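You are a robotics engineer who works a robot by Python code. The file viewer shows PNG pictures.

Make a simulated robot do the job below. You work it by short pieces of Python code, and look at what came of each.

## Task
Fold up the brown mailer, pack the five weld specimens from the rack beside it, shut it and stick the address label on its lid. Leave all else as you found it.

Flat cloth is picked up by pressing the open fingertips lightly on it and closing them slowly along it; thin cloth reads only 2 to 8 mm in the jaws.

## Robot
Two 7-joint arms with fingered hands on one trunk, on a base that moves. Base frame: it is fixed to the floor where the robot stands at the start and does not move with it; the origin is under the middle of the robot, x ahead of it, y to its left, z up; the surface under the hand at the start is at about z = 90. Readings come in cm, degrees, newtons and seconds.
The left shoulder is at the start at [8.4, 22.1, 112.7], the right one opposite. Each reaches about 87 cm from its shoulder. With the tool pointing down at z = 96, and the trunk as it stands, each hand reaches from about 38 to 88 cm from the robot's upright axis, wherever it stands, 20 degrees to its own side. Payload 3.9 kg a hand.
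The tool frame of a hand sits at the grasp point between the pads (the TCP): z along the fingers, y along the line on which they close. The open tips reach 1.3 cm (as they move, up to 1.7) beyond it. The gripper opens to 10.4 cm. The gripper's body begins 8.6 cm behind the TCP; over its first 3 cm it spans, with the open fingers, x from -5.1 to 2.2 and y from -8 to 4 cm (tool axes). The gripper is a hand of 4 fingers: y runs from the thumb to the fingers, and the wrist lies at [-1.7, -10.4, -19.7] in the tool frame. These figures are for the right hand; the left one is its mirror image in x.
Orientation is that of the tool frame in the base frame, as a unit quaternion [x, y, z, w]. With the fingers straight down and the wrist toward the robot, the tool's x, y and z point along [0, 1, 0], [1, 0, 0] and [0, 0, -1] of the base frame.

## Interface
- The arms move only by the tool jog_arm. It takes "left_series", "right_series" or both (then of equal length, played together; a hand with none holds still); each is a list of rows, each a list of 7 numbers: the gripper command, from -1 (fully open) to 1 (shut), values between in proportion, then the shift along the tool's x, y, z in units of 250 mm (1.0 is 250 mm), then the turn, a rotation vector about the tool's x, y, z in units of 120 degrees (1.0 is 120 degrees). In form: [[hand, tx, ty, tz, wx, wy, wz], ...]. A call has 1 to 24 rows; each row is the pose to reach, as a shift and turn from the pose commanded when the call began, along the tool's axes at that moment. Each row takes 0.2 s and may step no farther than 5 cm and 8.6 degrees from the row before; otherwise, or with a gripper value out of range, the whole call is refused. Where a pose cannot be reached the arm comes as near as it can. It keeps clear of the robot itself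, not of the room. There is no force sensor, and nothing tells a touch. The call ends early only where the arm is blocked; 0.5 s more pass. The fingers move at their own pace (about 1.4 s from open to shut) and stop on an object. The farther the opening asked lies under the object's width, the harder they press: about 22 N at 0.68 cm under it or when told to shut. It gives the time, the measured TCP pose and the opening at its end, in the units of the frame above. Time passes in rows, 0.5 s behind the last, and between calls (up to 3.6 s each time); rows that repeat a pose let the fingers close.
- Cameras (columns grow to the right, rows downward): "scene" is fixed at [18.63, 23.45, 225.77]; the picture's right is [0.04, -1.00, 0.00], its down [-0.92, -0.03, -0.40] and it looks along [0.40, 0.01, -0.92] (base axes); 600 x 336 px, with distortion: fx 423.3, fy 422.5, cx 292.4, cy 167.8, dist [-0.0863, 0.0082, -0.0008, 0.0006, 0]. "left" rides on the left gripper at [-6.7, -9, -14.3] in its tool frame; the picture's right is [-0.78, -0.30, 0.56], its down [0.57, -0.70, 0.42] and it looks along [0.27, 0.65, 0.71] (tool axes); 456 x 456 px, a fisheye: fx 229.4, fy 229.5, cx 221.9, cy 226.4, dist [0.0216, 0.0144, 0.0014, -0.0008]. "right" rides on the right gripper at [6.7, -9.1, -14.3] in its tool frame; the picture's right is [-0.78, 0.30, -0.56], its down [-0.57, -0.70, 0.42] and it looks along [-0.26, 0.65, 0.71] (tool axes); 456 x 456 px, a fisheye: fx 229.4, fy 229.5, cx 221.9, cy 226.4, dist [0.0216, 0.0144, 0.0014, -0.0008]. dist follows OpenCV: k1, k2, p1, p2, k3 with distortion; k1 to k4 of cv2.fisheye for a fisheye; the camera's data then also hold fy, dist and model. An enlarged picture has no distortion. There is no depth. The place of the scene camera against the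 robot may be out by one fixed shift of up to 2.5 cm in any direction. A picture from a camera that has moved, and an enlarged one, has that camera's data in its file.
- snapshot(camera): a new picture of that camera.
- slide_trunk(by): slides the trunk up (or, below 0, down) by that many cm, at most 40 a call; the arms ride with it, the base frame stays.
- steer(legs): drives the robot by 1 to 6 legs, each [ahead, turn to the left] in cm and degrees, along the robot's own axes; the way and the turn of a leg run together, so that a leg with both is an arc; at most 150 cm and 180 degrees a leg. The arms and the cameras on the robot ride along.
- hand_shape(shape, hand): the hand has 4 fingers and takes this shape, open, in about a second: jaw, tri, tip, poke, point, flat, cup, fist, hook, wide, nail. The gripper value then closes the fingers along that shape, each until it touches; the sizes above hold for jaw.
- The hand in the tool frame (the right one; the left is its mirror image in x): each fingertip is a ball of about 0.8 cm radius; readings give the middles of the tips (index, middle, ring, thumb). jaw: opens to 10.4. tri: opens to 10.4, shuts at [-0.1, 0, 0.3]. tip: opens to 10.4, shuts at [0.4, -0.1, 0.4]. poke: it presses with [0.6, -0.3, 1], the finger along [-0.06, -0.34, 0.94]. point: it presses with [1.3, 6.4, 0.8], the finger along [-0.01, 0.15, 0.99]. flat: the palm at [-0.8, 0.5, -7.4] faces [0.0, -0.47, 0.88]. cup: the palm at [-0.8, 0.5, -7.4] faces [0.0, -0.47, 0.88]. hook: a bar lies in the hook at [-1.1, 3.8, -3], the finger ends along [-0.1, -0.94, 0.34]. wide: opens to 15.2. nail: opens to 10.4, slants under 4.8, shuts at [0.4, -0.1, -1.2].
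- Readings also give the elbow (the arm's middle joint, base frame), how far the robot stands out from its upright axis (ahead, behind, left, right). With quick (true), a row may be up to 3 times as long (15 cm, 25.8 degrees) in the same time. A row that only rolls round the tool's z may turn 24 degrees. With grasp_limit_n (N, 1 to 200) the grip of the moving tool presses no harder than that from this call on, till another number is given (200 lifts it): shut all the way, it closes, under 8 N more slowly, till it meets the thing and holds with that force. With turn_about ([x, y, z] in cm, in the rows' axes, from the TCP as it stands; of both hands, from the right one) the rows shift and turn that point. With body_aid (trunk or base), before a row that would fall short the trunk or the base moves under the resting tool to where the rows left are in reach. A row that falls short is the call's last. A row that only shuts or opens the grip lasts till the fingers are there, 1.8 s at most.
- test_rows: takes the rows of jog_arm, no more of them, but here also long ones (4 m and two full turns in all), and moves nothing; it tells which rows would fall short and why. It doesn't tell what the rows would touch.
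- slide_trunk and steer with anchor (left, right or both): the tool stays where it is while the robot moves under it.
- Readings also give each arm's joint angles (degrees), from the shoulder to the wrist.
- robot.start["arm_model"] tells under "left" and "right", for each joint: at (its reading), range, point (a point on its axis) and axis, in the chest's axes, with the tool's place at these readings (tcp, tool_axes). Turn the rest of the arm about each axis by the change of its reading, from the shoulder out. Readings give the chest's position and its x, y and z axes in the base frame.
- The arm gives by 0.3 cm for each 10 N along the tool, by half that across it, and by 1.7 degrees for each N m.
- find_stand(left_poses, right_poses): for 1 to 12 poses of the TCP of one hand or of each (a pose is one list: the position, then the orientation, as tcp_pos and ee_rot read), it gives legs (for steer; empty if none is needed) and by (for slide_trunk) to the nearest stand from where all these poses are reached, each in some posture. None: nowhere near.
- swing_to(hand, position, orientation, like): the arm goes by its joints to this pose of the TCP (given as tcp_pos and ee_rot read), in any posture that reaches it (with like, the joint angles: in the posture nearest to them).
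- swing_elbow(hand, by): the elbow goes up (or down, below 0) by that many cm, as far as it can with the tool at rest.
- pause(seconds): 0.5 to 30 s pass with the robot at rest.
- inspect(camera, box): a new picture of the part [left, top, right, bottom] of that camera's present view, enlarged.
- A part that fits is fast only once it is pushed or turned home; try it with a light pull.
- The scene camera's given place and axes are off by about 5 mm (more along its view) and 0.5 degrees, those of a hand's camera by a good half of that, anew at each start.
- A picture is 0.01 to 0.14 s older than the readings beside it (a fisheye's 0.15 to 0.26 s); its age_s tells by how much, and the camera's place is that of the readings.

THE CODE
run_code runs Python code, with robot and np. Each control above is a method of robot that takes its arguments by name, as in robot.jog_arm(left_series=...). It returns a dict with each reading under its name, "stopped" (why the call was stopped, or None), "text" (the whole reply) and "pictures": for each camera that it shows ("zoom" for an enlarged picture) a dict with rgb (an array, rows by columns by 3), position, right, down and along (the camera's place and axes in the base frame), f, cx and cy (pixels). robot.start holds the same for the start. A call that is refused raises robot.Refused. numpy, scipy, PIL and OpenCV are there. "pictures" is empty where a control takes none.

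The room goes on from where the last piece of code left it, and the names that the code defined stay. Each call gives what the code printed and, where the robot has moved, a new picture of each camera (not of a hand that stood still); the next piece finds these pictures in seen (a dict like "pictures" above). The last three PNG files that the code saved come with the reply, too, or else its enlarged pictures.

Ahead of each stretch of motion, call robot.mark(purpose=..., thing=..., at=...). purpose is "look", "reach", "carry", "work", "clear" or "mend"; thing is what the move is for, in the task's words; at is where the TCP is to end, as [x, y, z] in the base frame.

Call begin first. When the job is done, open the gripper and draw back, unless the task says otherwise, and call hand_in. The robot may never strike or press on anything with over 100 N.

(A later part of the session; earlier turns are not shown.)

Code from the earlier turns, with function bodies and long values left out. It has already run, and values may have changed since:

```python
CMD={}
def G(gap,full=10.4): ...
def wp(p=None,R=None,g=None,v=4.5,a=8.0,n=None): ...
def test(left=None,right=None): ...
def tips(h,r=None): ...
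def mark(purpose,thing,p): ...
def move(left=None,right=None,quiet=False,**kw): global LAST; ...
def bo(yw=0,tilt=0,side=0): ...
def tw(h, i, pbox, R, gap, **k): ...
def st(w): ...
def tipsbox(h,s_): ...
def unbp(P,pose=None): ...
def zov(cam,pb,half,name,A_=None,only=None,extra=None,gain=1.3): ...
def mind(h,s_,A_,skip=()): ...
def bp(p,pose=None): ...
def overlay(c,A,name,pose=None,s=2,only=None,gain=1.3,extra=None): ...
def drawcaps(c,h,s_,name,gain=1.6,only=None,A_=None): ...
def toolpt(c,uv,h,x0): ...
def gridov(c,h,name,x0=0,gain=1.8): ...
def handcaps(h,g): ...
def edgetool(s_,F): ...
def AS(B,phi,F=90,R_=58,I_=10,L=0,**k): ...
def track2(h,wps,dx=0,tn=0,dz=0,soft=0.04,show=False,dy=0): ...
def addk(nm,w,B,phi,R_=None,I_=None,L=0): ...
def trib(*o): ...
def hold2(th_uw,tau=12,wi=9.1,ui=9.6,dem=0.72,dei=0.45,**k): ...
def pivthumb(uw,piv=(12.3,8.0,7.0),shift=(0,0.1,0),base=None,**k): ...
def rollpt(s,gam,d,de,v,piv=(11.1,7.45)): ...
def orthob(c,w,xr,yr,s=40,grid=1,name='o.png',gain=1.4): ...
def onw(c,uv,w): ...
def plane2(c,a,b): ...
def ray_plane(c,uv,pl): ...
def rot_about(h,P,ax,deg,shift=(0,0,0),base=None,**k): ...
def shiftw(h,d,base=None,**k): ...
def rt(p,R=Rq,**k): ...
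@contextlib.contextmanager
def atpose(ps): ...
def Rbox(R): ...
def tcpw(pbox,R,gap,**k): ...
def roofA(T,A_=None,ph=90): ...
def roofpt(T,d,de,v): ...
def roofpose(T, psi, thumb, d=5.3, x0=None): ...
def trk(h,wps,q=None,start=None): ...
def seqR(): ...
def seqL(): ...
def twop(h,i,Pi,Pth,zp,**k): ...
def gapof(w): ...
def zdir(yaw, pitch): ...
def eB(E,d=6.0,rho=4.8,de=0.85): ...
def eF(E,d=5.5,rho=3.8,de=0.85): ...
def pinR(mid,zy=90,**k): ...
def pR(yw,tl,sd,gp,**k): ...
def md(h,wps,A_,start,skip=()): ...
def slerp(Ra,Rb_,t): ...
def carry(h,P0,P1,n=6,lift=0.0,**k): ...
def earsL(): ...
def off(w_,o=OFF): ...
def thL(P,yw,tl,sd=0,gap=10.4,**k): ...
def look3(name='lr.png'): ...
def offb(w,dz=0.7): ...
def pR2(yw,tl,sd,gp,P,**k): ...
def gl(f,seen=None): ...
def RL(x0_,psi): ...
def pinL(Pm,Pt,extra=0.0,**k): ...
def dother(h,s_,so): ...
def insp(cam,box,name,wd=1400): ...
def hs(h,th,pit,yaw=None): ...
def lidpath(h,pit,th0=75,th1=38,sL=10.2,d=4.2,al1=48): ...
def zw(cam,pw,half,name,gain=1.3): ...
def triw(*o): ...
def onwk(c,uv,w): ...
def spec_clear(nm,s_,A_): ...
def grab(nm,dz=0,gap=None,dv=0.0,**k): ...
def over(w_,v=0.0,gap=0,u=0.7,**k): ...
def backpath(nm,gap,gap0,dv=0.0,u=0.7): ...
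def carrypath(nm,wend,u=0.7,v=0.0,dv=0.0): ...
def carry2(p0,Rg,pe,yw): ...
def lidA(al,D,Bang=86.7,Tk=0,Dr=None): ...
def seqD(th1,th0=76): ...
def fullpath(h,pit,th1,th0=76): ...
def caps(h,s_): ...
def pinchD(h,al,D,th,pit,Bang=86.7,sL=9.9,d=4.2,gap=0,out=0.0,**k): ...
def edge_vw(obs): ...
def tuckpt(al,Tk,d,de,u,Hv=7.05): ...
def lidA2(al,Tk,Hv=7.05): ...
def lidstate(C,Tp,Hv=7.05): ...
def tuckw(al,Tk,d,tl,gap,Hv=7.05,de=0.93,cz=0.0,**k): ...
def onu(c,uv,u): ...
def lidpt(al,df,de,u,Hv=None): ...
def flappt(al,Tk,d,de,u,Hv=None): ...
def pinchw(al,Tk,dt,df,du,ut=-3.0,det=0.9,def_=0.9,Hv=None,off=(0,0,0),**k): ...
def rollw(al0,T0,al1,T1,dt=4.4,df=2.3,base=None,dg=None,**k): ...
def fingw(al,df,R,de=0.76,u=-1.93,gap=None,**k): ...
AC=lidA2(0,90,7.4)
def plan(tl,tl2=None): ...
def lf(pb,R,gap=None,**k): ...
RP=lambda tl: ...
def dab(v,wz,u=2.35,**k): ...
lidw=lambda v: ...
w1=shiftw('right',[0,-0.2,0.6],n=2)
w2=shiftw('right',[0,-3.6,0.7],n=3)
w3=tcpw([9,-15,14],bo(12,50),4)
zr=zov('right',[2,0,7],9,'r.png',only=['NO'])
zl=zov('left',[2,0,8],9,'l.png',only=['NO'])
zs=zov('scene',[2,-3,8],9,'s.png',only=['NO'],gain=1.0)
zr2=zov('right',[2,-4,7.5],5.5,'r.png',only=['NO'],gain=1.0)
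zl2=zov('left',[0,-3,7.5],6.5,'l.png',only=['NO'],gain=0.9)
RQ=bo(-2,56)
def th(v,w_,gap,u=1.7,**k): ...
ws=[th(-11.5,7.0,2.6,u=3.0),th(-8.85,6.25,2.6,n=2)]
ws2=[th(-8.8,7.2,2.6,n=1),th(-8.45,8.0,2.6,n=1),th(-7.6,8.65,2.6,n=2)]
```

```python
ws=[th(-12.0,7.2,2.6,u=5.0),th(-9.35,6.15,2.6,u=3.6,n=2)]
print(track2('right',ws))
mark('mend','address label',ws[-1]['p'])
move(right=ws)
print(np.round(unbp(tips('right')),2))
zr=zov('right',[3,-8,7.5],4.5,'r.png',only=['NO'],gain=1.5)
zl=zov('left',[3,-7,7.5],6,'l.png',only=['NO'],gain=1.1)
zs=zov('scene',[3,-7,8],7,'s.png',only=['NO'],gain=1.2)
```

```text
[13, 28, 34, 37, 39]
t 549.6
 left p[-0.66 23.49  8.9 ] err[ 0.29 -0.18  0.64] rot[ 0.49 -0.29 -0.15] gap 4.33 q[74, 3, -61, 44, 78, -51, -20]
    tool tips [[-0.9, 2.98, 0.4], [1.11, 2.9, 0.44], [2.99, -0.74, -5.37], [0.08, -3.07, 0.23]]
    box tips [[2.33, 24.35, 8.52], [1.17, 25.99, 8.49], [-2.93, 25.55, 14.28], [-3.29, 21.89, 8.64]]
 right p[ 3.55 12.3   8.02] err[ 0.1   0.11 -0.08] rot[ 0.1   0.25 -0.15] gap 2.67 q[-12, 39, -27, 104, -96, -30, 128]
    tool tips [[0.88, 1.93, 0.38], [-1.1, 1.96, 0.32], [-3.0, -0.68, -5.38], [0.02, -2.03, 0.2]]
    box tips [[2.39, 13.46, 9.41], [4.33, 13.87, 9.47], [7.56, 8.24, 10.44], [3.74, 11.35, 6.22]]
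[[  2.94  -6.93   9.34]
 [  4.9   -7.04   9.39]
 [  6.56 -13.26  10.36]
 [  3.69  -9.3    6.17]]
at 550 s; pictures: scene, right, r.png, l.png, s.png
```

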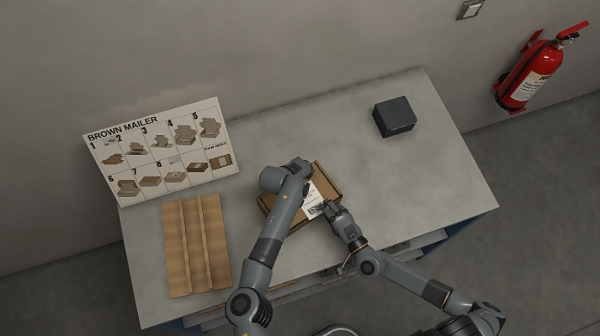

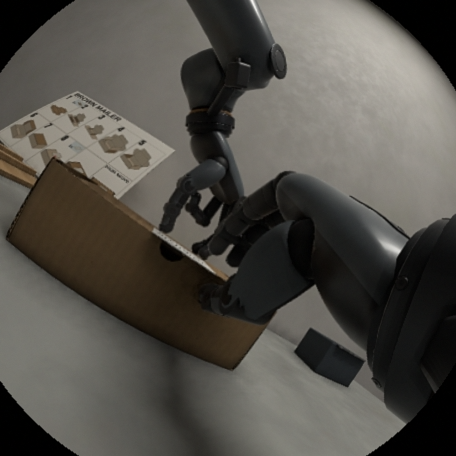

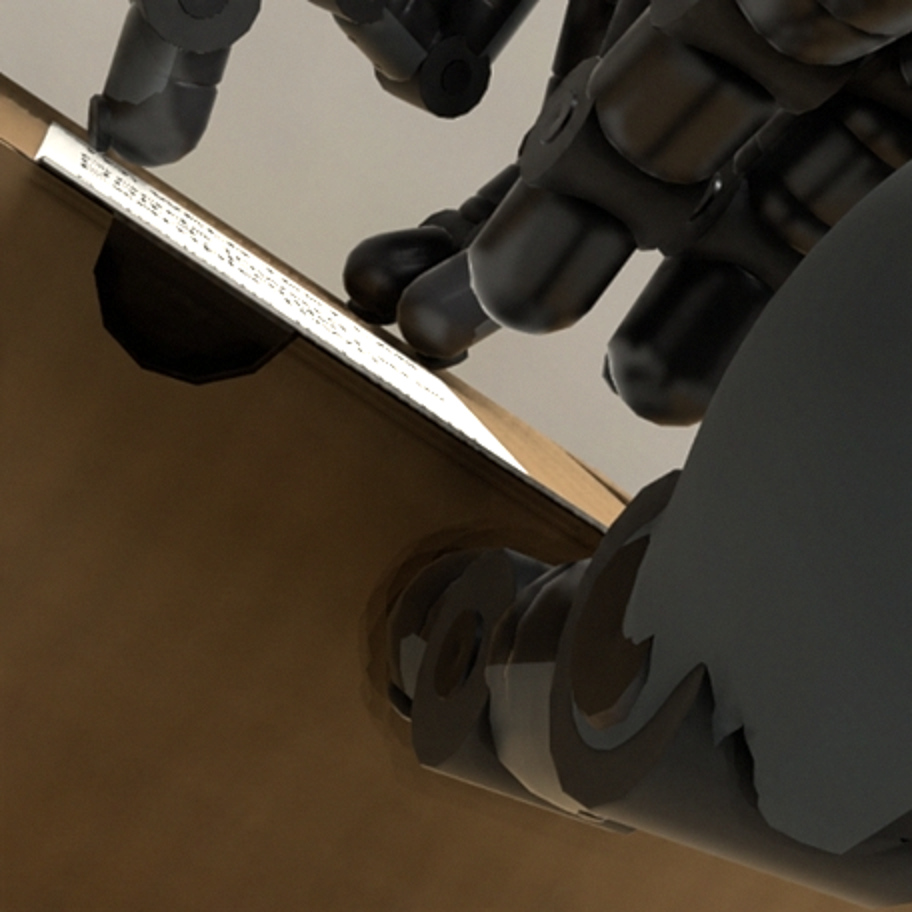

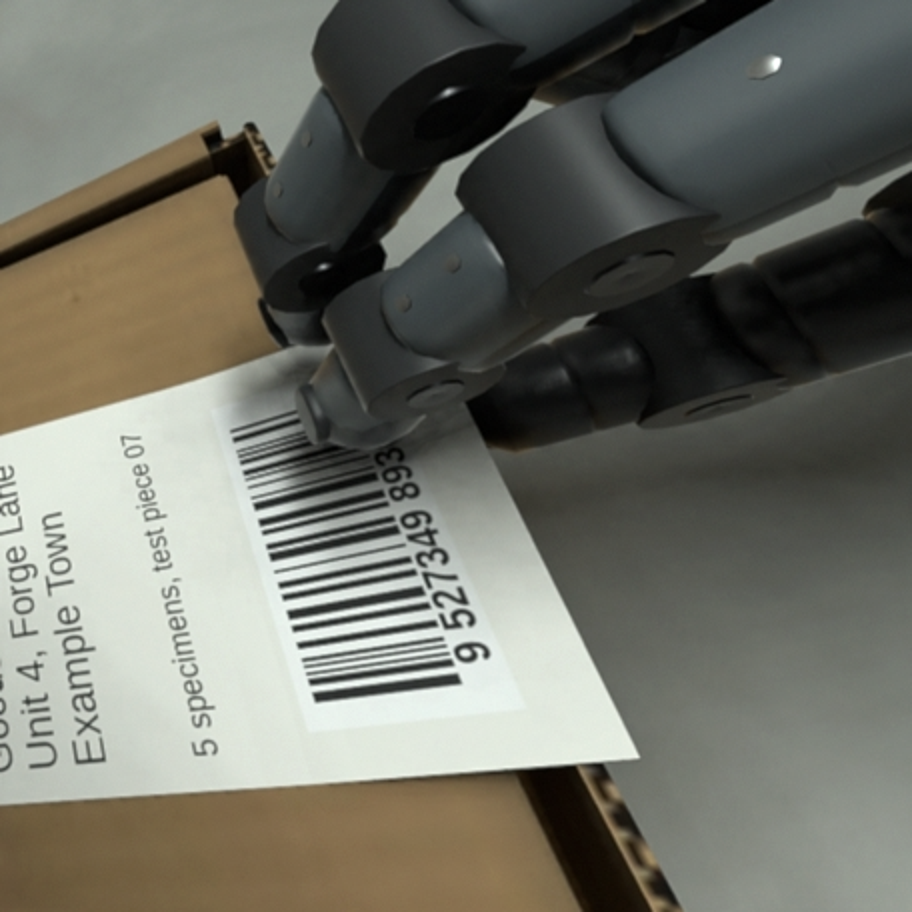

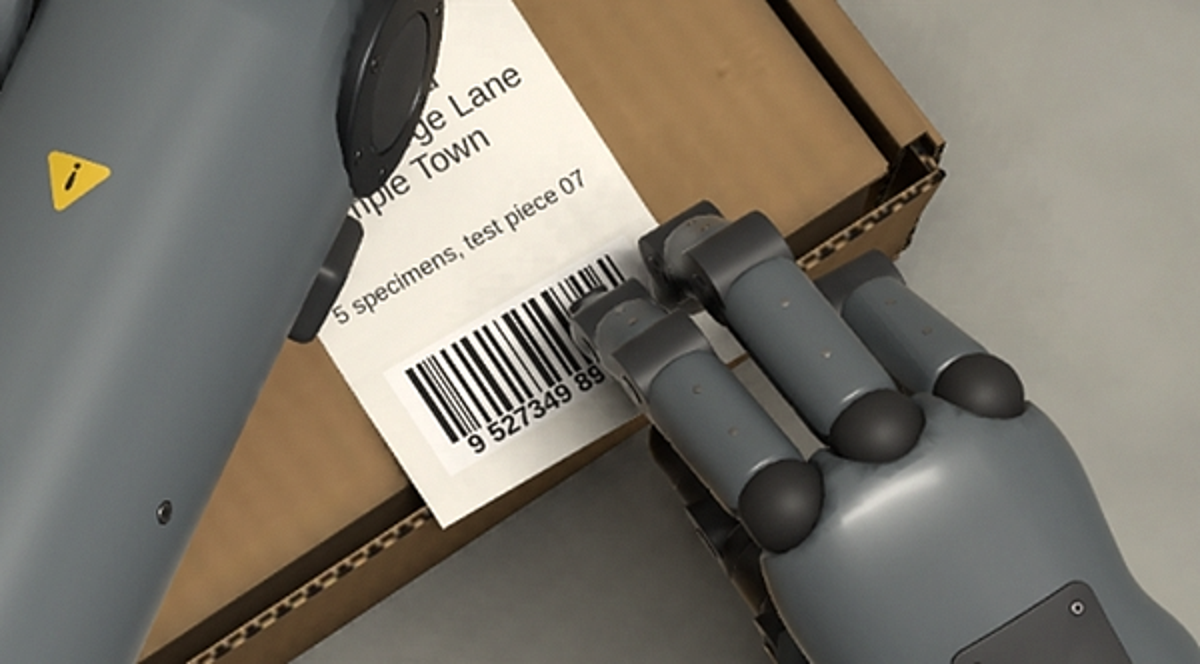

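```python
ws=[th(-9.08,6.6,2.6,u=3.6,n=1),th(-9.12,7.5,2.6,u=3.6,n=1),th(-9.0,8.4,2.6,u=3.5,n=1),th(-8.25,8.65,2.6,u=3.0,n=1),th(-7.45,8.7,2.6,u=1.8,n=2)]
mark('mend','address label',ws[-1]['p'])
move(right=ws)
print(np.round(unbp(tips('right')),2))
zr=zov('right',[2,-6,8.5],5.5,'r.png',only=['NO'],gain=1.5)
zl=zov('left',[2,-4,8],8,'l.png',only=['NO'],gain=1.1)
zs=zov('scene',[3,-5,8],8,'s.png',only=['NO'],gain=1.2)
```

```text
t 551.3
 left p[-0.72 23.53  8.97] err[ 0.23 -0.13  0.71] rot[ 0.25 -0.2   0.  ] gap 4.33 q[74, 3, -61, 44, 78, -51, -20]
    tool tips [[-0.9, 2.98, 0.4], [1.11, 3.02, 0.44], [2.99, -0.74, -5.37], [-0.06, -2.93, 0.25]]
    box tips [[2.27, 24.4, 8.58], [1.21, 26.11, 8.55], [-2.99, 25.61, 14.34], [-3.15, 21.89, 8.7]]
 right p[ 1.13 13.57 10.64] err[-0.08  0.   -0.03] rot[ 0.02  0.18 -0.17] gap 2.47 q[-10, 34, -26, 106, -89, -27, 116]
    tool tips [[0.88, 2.07, 0.36], [-1.11, 2.08, 0.4], [-3.0, -0.68, -5.38], [-0.03, -2.15, 0.34]]
    box tips [[-0.05, 14.8, 12.16], [1.88, 15.28, 12.14], [5.13, 9.52, 13.07], [1.36, 12.68, 8.67]]
[[  0.95  -5.03  12.06]
 [  2.92  -5.06  12.04]
 [  4.56 -11.41  12.96]
 [  1.75  -7.41   8.6 ]]
at 551 s; pictures: scene, right, r.png, l.png, s.png
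```

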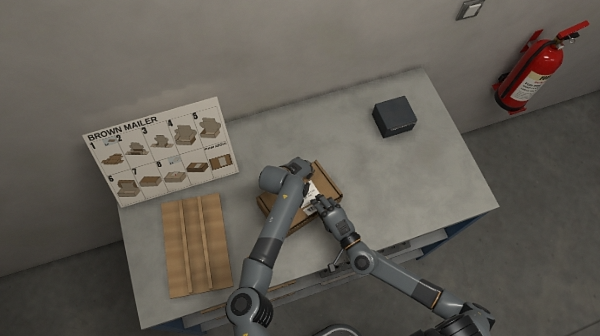

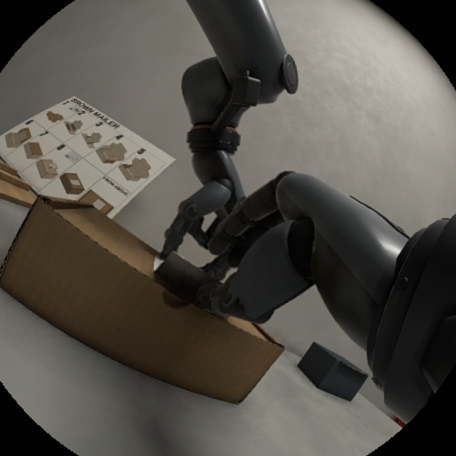

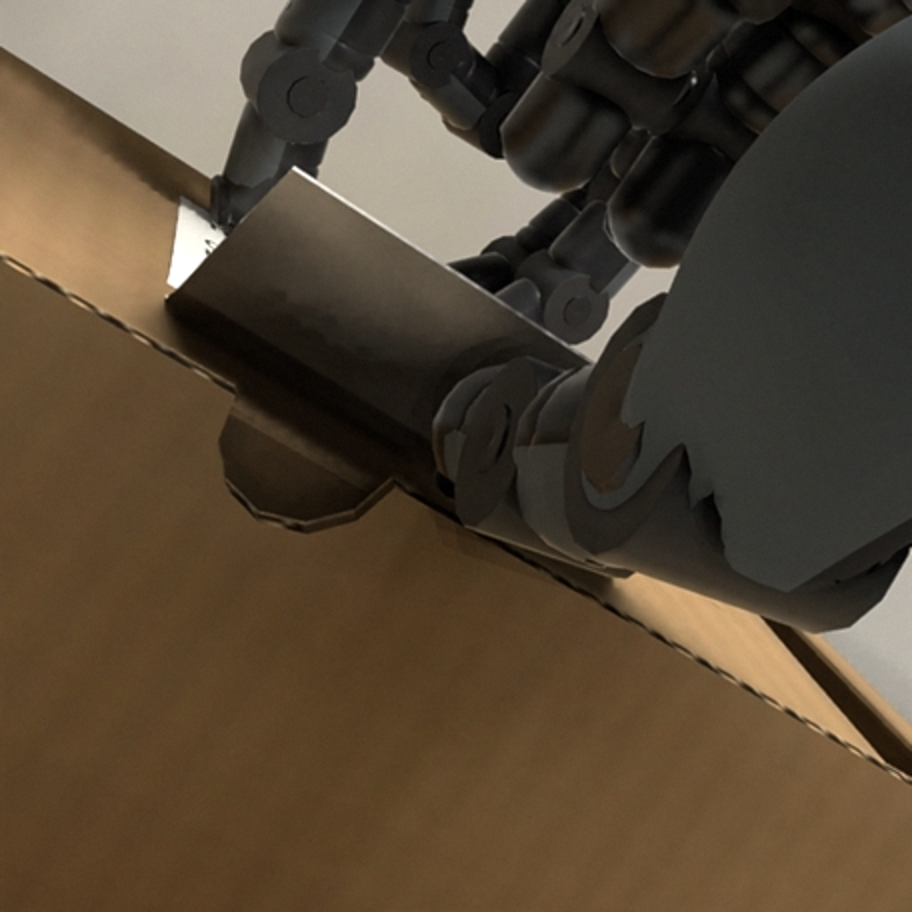

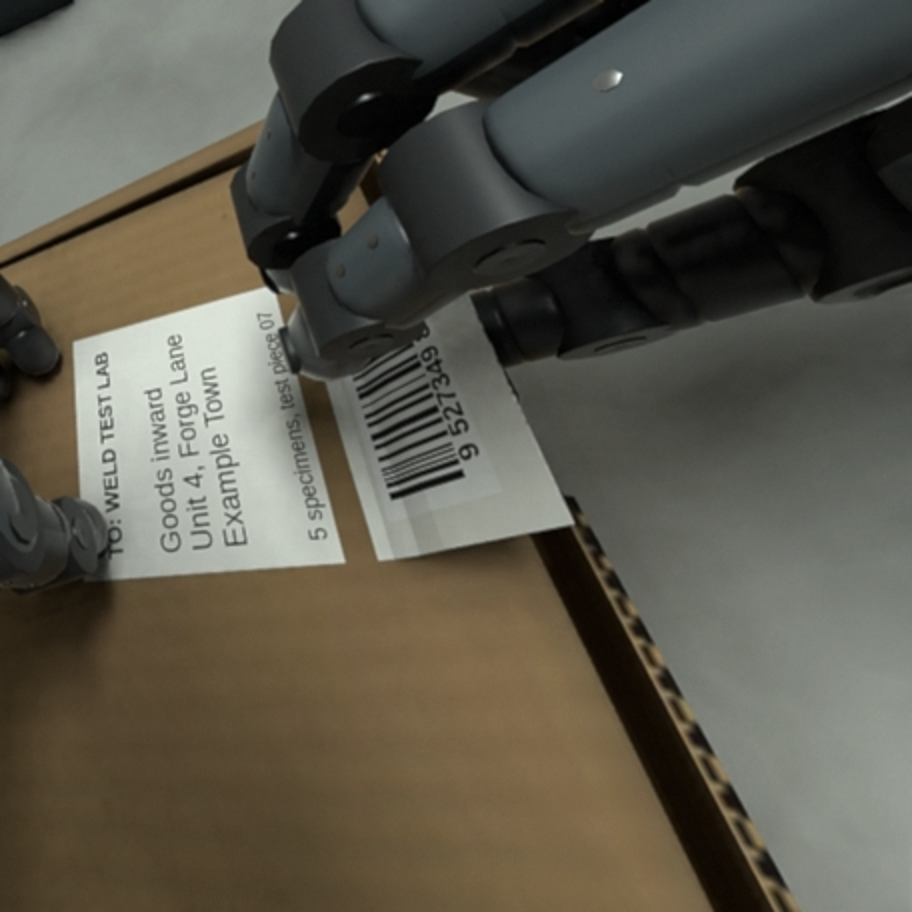

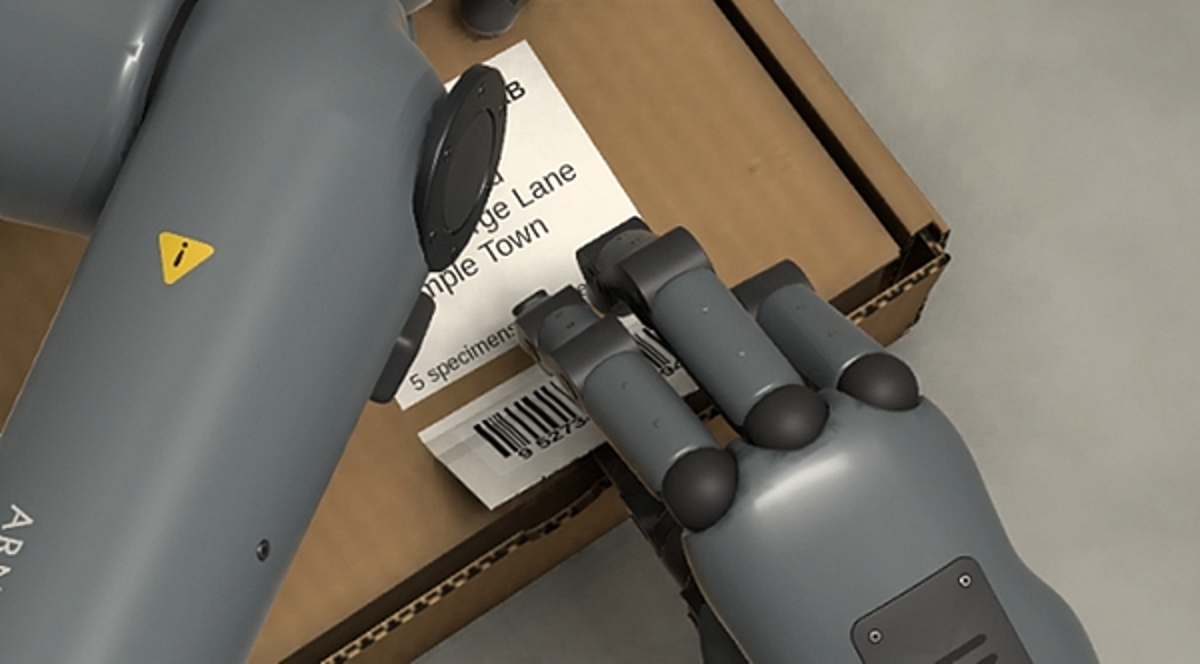

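```python
print('near L',trib((zr,(295,167)),(zl,(574,524)),(zs,(491,510))))
print('band near',trib((zr,(168,297)),(zl,(379,561)),(zs,(418,434))),'band far',trib((zr,(168,285)),(zl,(345,563)),(zs,(402,409))))
print('far R',trib((zl,(74,341)),(zs,(526,40))),'far L',trib((zr,(182,197)),(zl,(85,580))))
```

```text
near L (array([-2.04, -7.52,  9.91]), [0.1, 0.06, 0.1])
band near (array([-1.87, -4.39,  7.32]), [0.07, 0.07, 0.1]) band far (array([-1.83, -3.69,  7.33]), [0.08, 0.06, 0.08])
far R (array([5.95, 2.28, 7.92]), [0.05, 0.05]) far L (array([-1.47,  2.94,  7.57]), [0.07, 0.07])
at 551 s; pictures: none, as the robot has not moved
```

```python
mark('mend','address label',CMD['right'][0])
move(right=[wp(g=G(0),n=1),wp(n=1)],grasp_limit_n=8,quiet=True)
wl=shiftw('left',[-3.5,0.3,4.0],n=3)
move(left=[shiftw('left',[0,0,1.5],n=1),wl])
print(np.round(unbp(tips('right')),2))
zr=zov('right',[2,-4,8.5],7,'r.png',only=['NO'],gain=1.5)
zl=zov('left',[2,-2,8],9,'l.png',only=['NO'],gain=1.1)
zs=zov('scene',[3,-3,8],9,'s.png',only=['NO'],gain=1.2)
```

```text
t 555.1
 left p[-4.55 22.96 12.29] err[-0.14 -0.09  0.03] rot[ 0.01 -0.11  0.  ] gap 4.24 q[72, 13, -59, 59, 76, -56, -15]
    tool tips [[-0.9, 2.98, 0.4], [1.11, 3.02, 0.44], [2.99, -0.74, -5.37], [-0.02, -2.99, 0.3]]
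    box tips [[-1.56, 23.82, 11.9], [-2.62, 25.53, 11.85], [-6.81, 25.06, 17.66], [-7.05, 21.31, 11.98]]
 right p[ 1.33 13.81 10.53] err[ 0.12  0.24 -0.14] rot[-0.16  0.15 -0.1 ] gap 0.0 q[-10, 34, -26, 106, -89, -27, 116]
    tool tips [[0.73, 0.68, 0.3], [-1.08, 0.61, 0.38], [-2.99, -0.54, -6.37], [-0.03, -0.64, 0.28]]
    box tips [[0.48, 14.26, 10.93], [2.23, 14.69, 10.82], [5.49, 9.04, 13.65], [1.38, 13.69, 9.84]]
[[  1.31  -5.68  10.84]
 [  3.1   -5.71  10.73]
 [  4.78 -11.96  13.54]
 [  2.03  -6.45   9.76]]
at 555 s; pictures: scene, right, left, r.png, l.png, s.png
```

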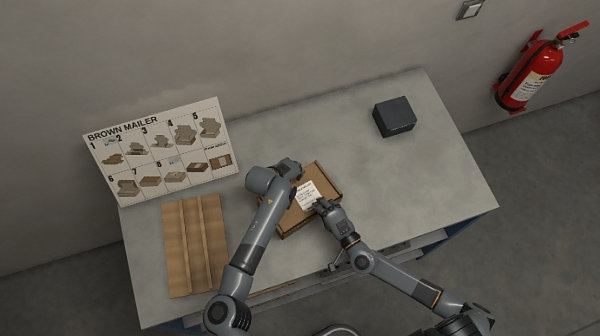

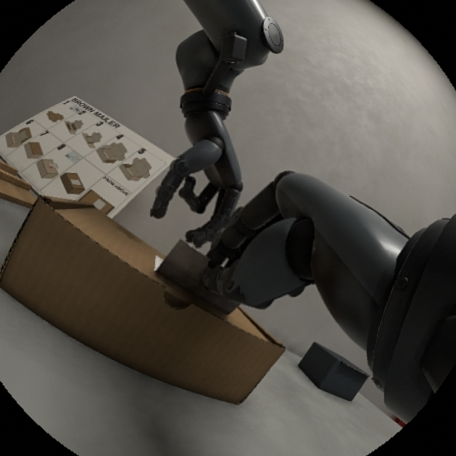

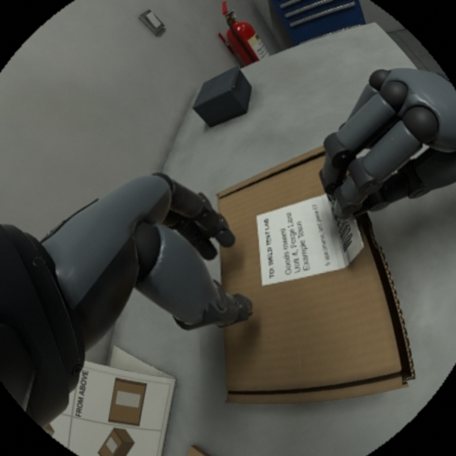

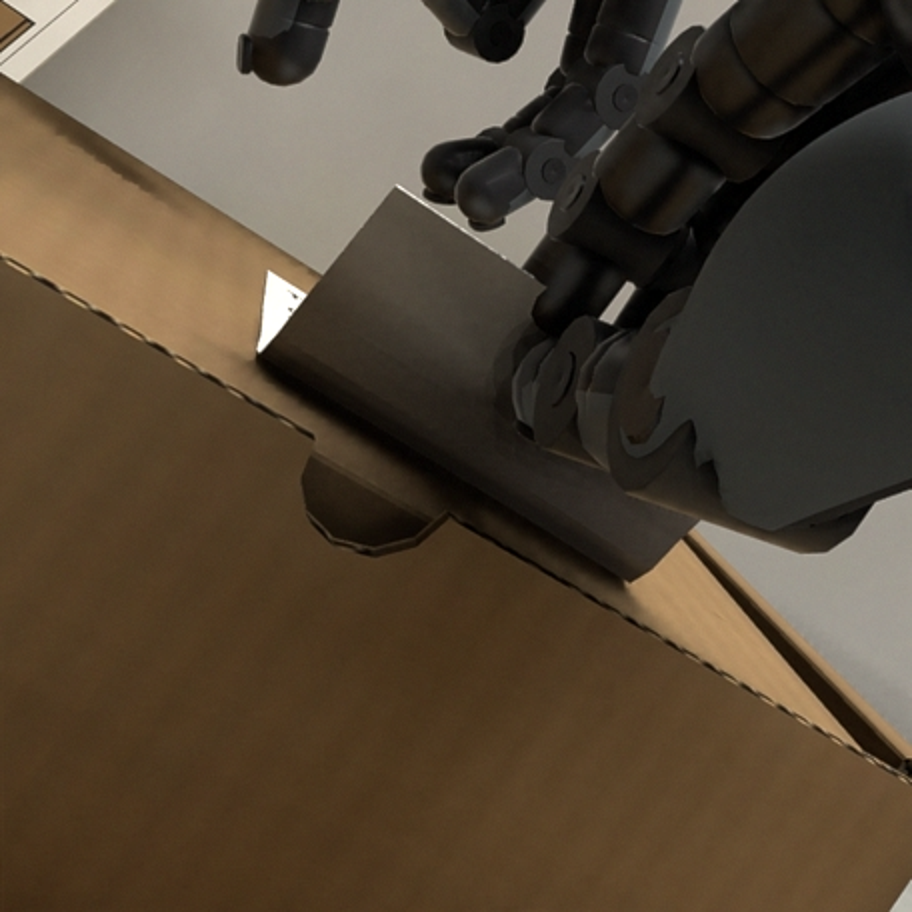

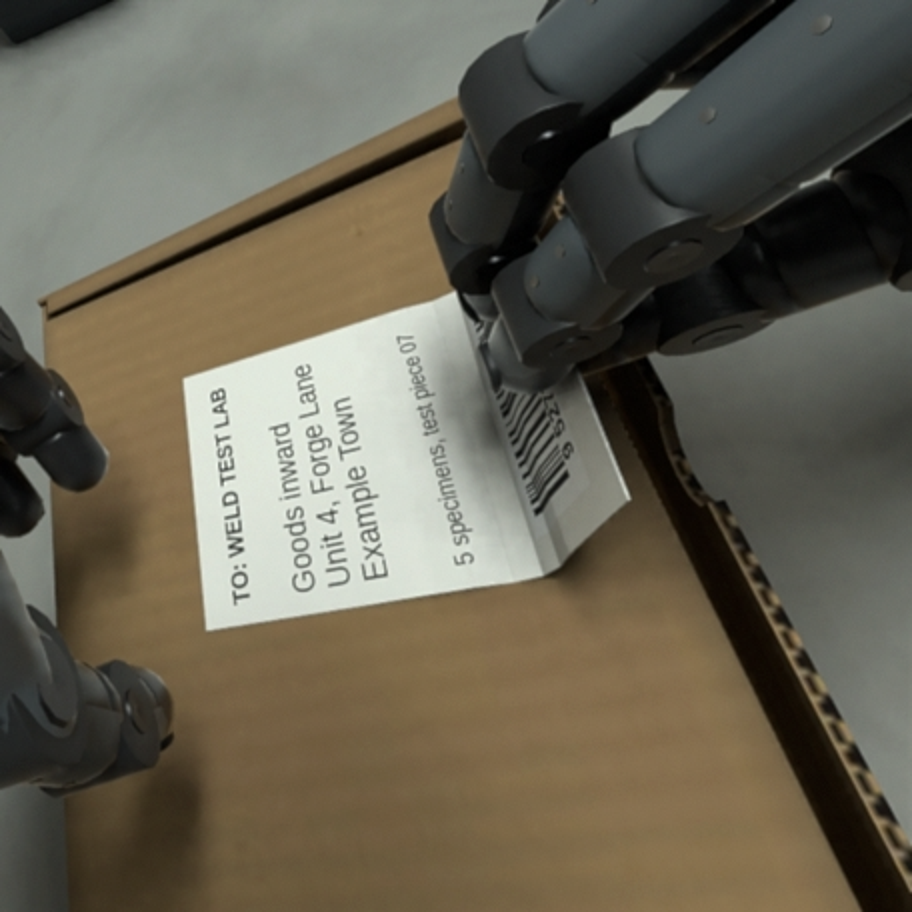

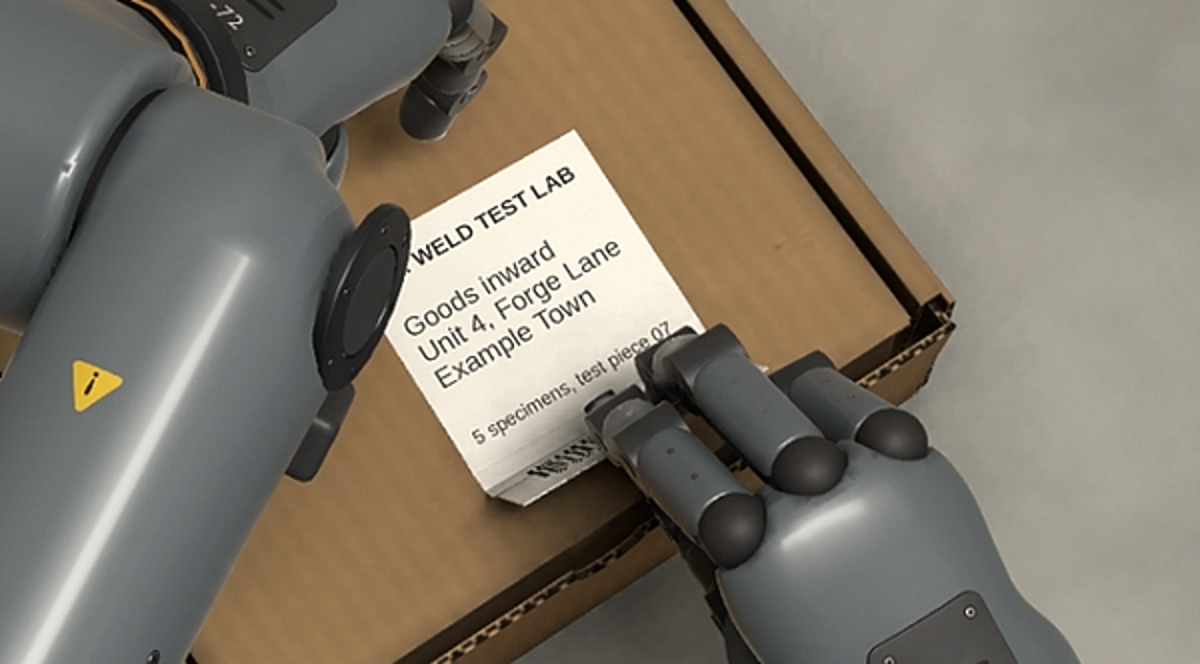

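```python
print('near L',trib((zr,(397,186)),(zl,(630,499)),(zs,(524,507))))
print('kink',trib((zr,(258,353)),(zl,(549,574)),(zs,(487,493))))
print('far R',trib((zl,(184,378)),(zs,(574,129))),'far L',trib((zr,(268,271)),(zl,(208,630))))
zr2=zov('right',[2,-6,10.3],2.5,'r.png',only=['NO'],gain=2.5)
zl2=zov('left',[1,-6,10],4,'l.png',only=['NO'],gain=1.6)
```

```text
near L (array([-1.89, -6.46, 10.7 ]), [0.04, 0.07, 0.05])
kink (array([-1.83, -4.82,  7.38]), [0.02, 0.05, 0.04])
far R (array([6.08, 2.43, 7.52]), [0.02, 0.02]) far L (array([-1.39,  2.86,  7.46]), [0.06, 0.06])
at 555 s; pictures: r.png, l.png
```

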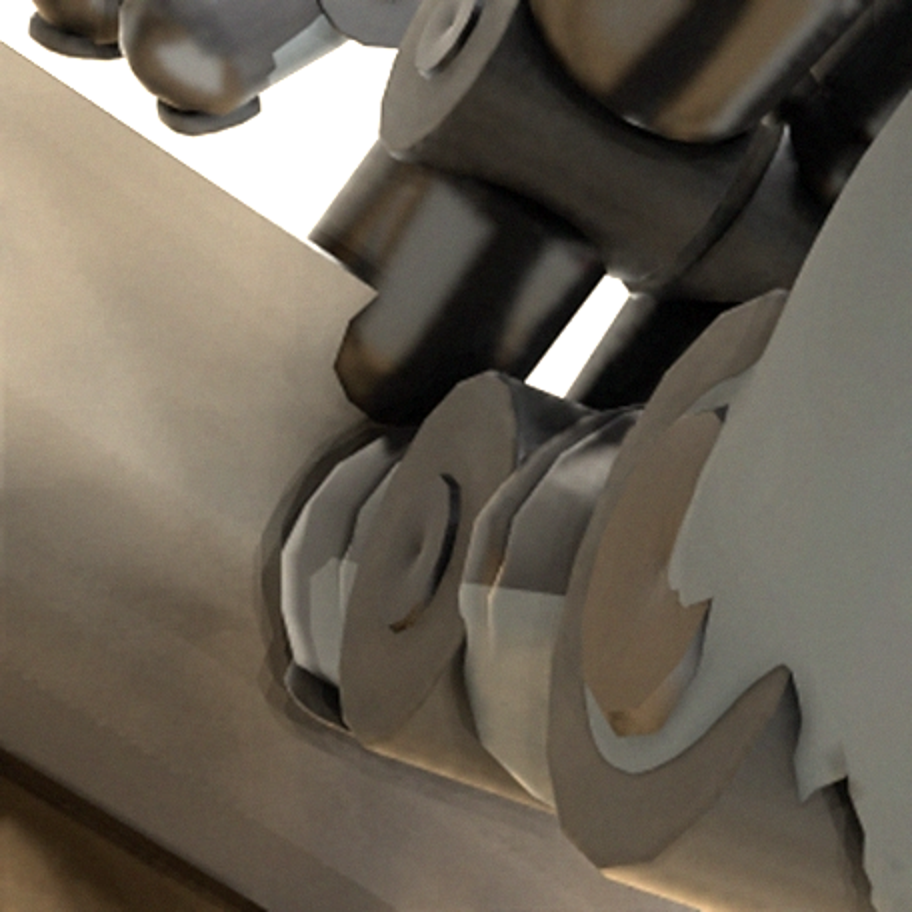

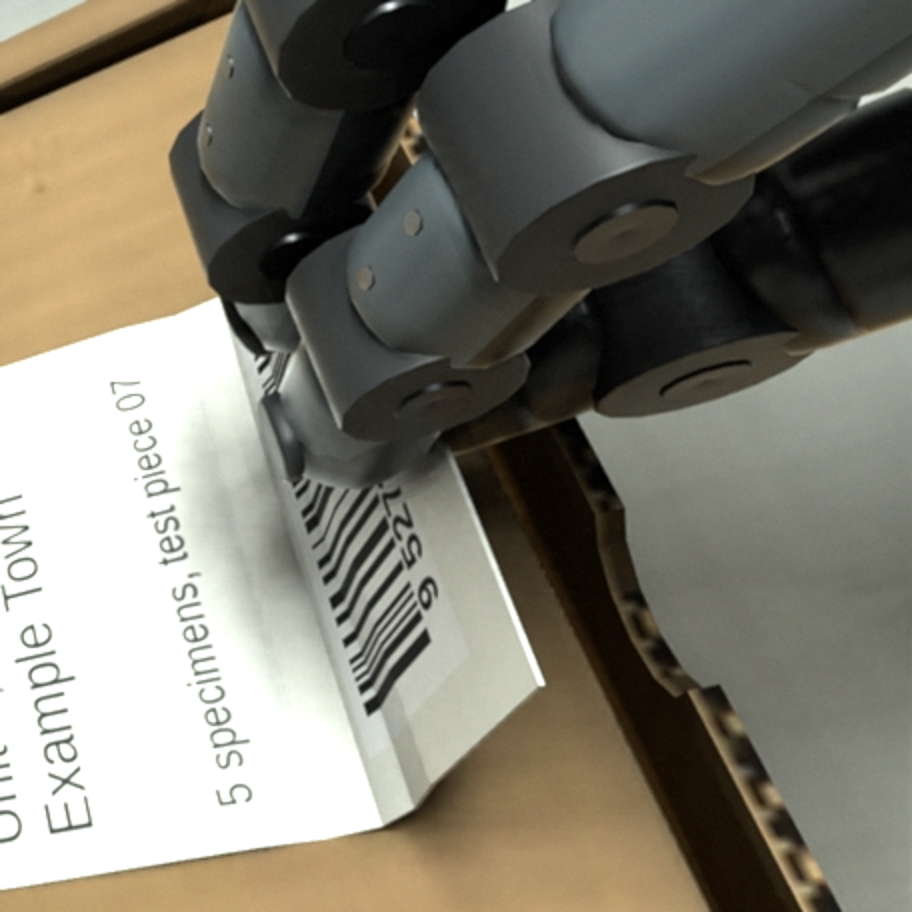

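```python
RD=bo(-62,0)
wl=[dab(-1.0,lidw(-1)+2.0,u=-6.6),dab(-1.0,lidw(-1)+0.72,u=-6.6,n=2)]
print(track2('left',wl),np.round(tipsbox('left',st(wl[-1]))[[0,1,3]],1).tolist())
print(unbp(CMD['right'][0]))
def pin(v,w_,tl,u=1.88,yw=-2,gap=0,**k):
    R=bo(yw,tl); return wp(bp([u,v,w_])-R@np.array([0,0,0.32]),R,G(gap),**k)
print(unbp(CMD['right'][0]+CMD['right'][1]@np.array([0,0,0.32])))
wr=[pin(-6.2,10.5,44,n=2),pin(-5.7,11.4,36,n=3),pin(-4.6,12.9,36,n=3)]
wr2=[pin(-3.0,14.8,36),pin(-1.0,17.8,40),pin(-0.3,17.5,57)]
print(track2('right',wr+wr2),[dother('right',st(w),st(wl[-1])) for w in wr+wr2])
test(left=wl); test(right=wr+wr2)
```

```text
[36, 45, 52, 51, 51] [[-3.6, -0.4, 7.9], [-4.5, 1.3, 7.9], [-9.2, -2.4, 8.0]]
[ 1.83 -6.52 10.59]
[ 1.84 -6.26 10.41]
[38, 34, 29, 27, 26, 24, 24, 24, 24, 24, 25, 28, 32, 37] [(4.75, 'idxM/idxP'), (4.13, 'idxM/idxP'), (3.48, 'idxM/palm'), (2.98, 'idxM/palm'), (3.46, 'idxT/palm'), (3.47, 'idxT/palm')]
4 rows: every row is in reach
left fingertips at the last pose, as now bent (base frame): [[61.5, 23.3, 98.1], [62.4, 25.1, 98.1], [59.9, 28.4, 103.8], [56.5, 26.7, 98.1]]
13 rows: every row is in reach
right fingertips at the last pose, as now bent (base frame): [[64.8, 19.7, 108.2], [65.8, 18.2, 108.1], [61.7, 13.1, 110.8], [64.6, 18.7, 107.0]]
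at 555 s; pictures: scene
```

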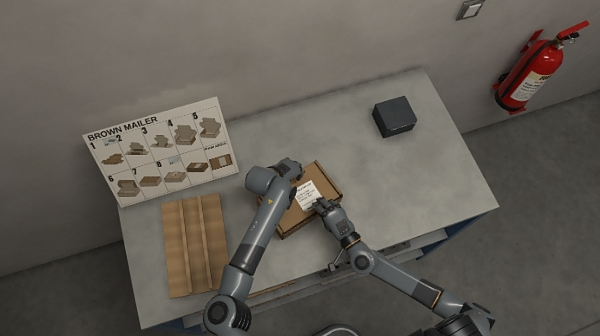

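```python
RD=bo(-55,0)
wl=[dab(-1.0,lidw(-1)+2.0,u=-7.5),dab(-1.0,lidw(-1)+0.72,u=-7.5,n=2)]
print(track2('left',wl),np.round(tipsbox('left',st(wl[-1]))[[0,1,3]],1).tolist(),[dother('right',st(w),st(wl[-1])) for w in wr+wr2])
print([(n,np.round(unbp(b),1).tolist()) for n,a,b,r in caps('left',st(wl[-1])) if n in('idxP','idxM')])
mark('mend','lid of the mailer',wl[-1]['p'])
move(left=wl,quiet=True)
wr=[pin(-6.2,10.5,44,u=1.84,n=2),pin(-5.7,11.3,36,u=1.84,n=3),pin(-5.1,12.1,36,u=1.84,n=2)]
mark('mend','address label',wr[-1]['p'])
move(right=wr,grasp_limit_n=12)
print(np.round(unbp(tips('right')),2))
zr=zov('right',[2,-3,9],7,'r.png',only=['NO'],gain=1.5)
zl=zov('left',[2,-2,9],9,'l.png',only=['NO'],gain=1.1)
zs=zov('scene',[3,-3,8],9,'s.png',only=['NO'],gain=1.2)
```

```text
[36, 43, 49, 53, 53, 53] [[-4.6, -0.0, 7.9], [-5.7, 1.6, 7.9], [-9.9, -2.7, 8.0]] [(5.78, 'idxM/idxP'), (5.1, 'idxP/palm'), (4.49, 'idxM/palm'), (3.97, 'idxM/palm'), (4.32, 'idxT/palm'), (4.3, 'idxT/palm')]
[('idxP', [-3.2, 0.8, 11.7]), ('idxM', [-3.7, 0.5, 9.3])]
t 558.2
 left p[-9.21 16.41  8.91] err[ 0.11 -0.11  0.54] rot[ 0.39 -0.14 -0.06] gap 4.23 q[58, 30, -64, 90, 52, -55, 21]
    tool tips [[-0.89, 2.92, 0.45], [1.07, 2.92, 0.37], [2.99, -0.74, -5.37], [-0.02, -2.99, 0.3]]
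    box tips [[-6.65, 18.08, 8.48], [-8.15, 19.34, 8.56], [-11.99, 17.74, 14.28], [-11.12, 14.11, 8.59]]
 right p[ 1.01 14.84 12.59] err[0.12 0.07 0.13] rot[ 0.35 -0.   -0.01] gap 0.0 q[0, 41, -33, 120, -28, -45, 66]
    tool tips [[0.63, 0.6, 0.32], [-1.08, 0.61, 0.38], [-2.99, -0.54, -6.37], [0.01, -0.64, 0.22]]
    box tips [[0.24, 15.36, 12.69], [1.9, 15.78, 12.65], [4.86, 11.41, 17.41], [1.08, 14.46, 12.03]]
[[ 1.36 -4.56 12.58]
 [ 3.06 -4.58 12.54]
 [ 4.78 -9.53 17.26]
 [ 1.94 -5.63 11.94]]
at 558 s; pictures: scene, right, left, r.png, l.png, s.png
```

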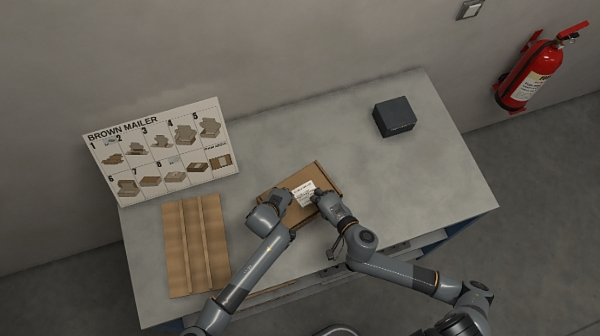

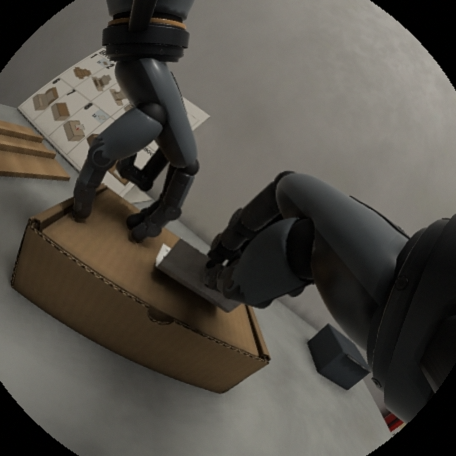

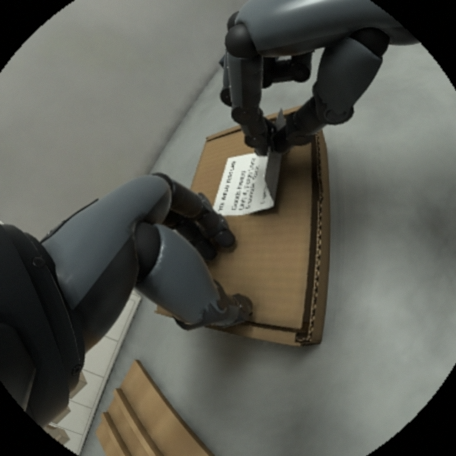

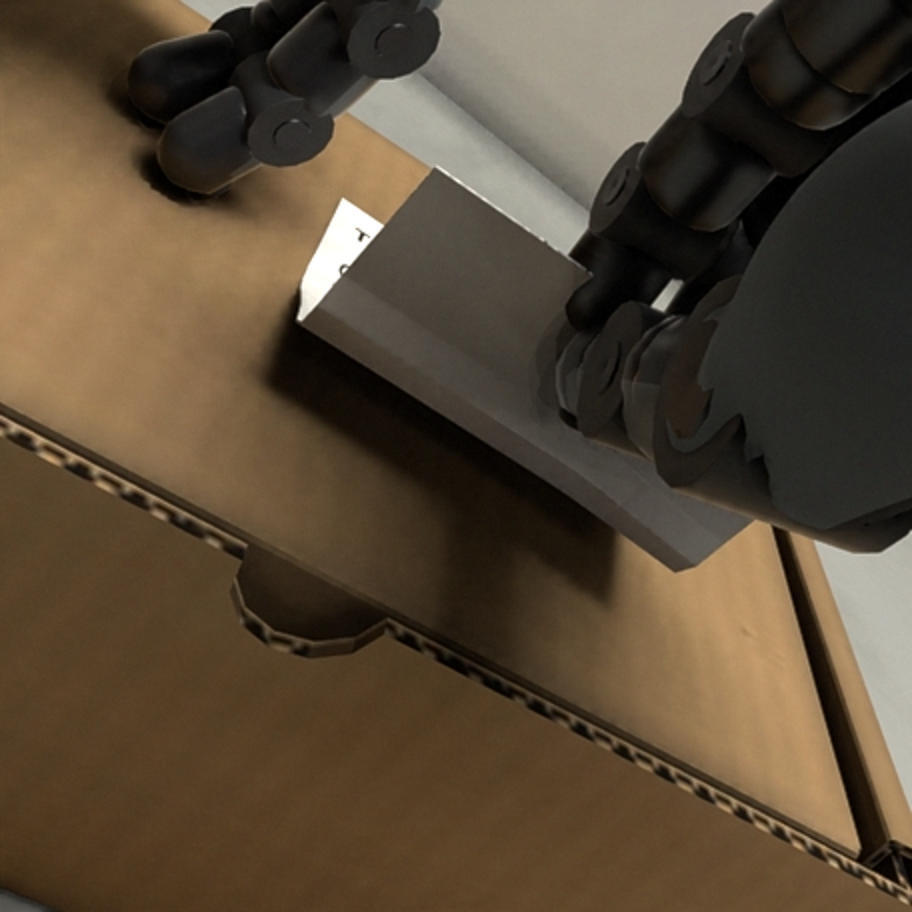

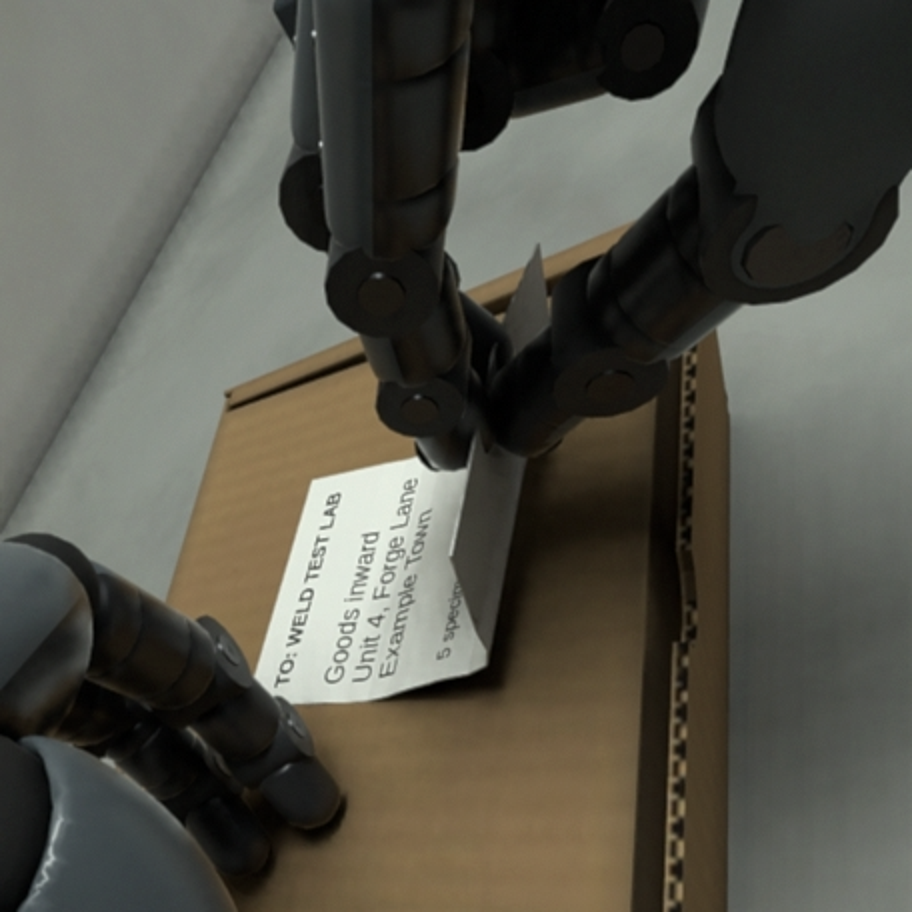

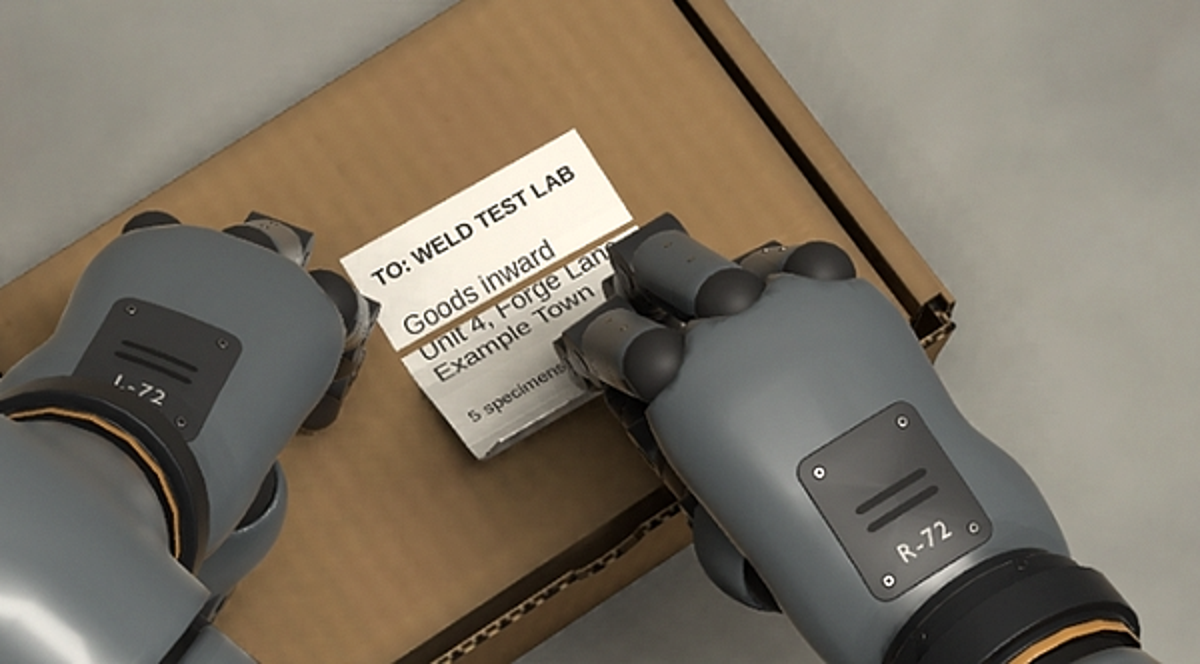

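```python
print('near L',trib((zr,(434,167)),(zl,(451,555)),(zs,(497,441))),'kink',trib((zr,(299,322)),(zl,(486,667)),(zs,(482,461))))
wr=[pin(-4.2,13.6,42,u=1.84,n=2),pin(-3.2,15.4,48,u=1.84,n=2),pin(-2.4,17.0,54,u=1.84,n=2)]
print(track2('right',wr))
mark('mend','address label',wr[-1]['p'])
move(right=wr)
print(np.round(unbp(tips('right')),2))
zr=zov('right',[2,0,11],8,'r.png',only=['NO'],gain=1.5)
zl=zov('left',[2,0,11],10,'l.png',only=['NO'],gain=1.1)
zs=zov('scene',[3,0,8],9,'s.png',only=['NO'],gain=1.2)
```

```text
near L (array([-1.89, -5.2 , 12.64]), [0.2, 0.24, 0.07]) kink (array([-1.87, -4.41,  9.06]), [0.19, 0.28, 0.13])
[25, 26, 27, 28, 29, 31, 32]
t 560.0
 left p[-9.23 16.4   8.93] err[ 0.09 -0.12  0.56] rot[ 0.39 -0.14 -0.06] gap 4.2 q[58, 30, -64, 90, 52, -55, 21]
    tool tips [[-0.89, 2.92, 0.45], [1.07, 2.92, 0.37], [2.99, -0.74, -5.37], [-0.02, -2.99, 0.3]]
    box tips [[-6.67, 18.06, 8.5], [-8.17, 19.32, 8.58], [-12.0, 17.72, 14.3], [-11.14, 14.1, 8.61]]
 right p[ 0.23 17.32 17.22] err[ 0.04 -0.01 -0.11] rot[ 0.14 -0.08 -0.18] gap 0.0 q[-3, 29, -25, 111, -58, -28, 82]
    tool tips [[0.63, 0.6, 0.32], [-1.15, 0.49, 0.29], [-2.99, -0.54, -6.37], [0.01, -0.64, 0.22]]
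    box tips [[-0.52, 17.78, 17.52], [1.24, 18.09, 17.45], [4.36, 12.64, 20.52], [0.27, 17.13, 16.57]]
[[ 1.26 -2.05 17.37]
 [ 3.02 -2.2  17.31]
 [ 4.61 -8.22 20.35]
 [ 1.85 -2.87 16.44]]
at 560 s; pictures: scene, right, r.png, l.png, s.png
```

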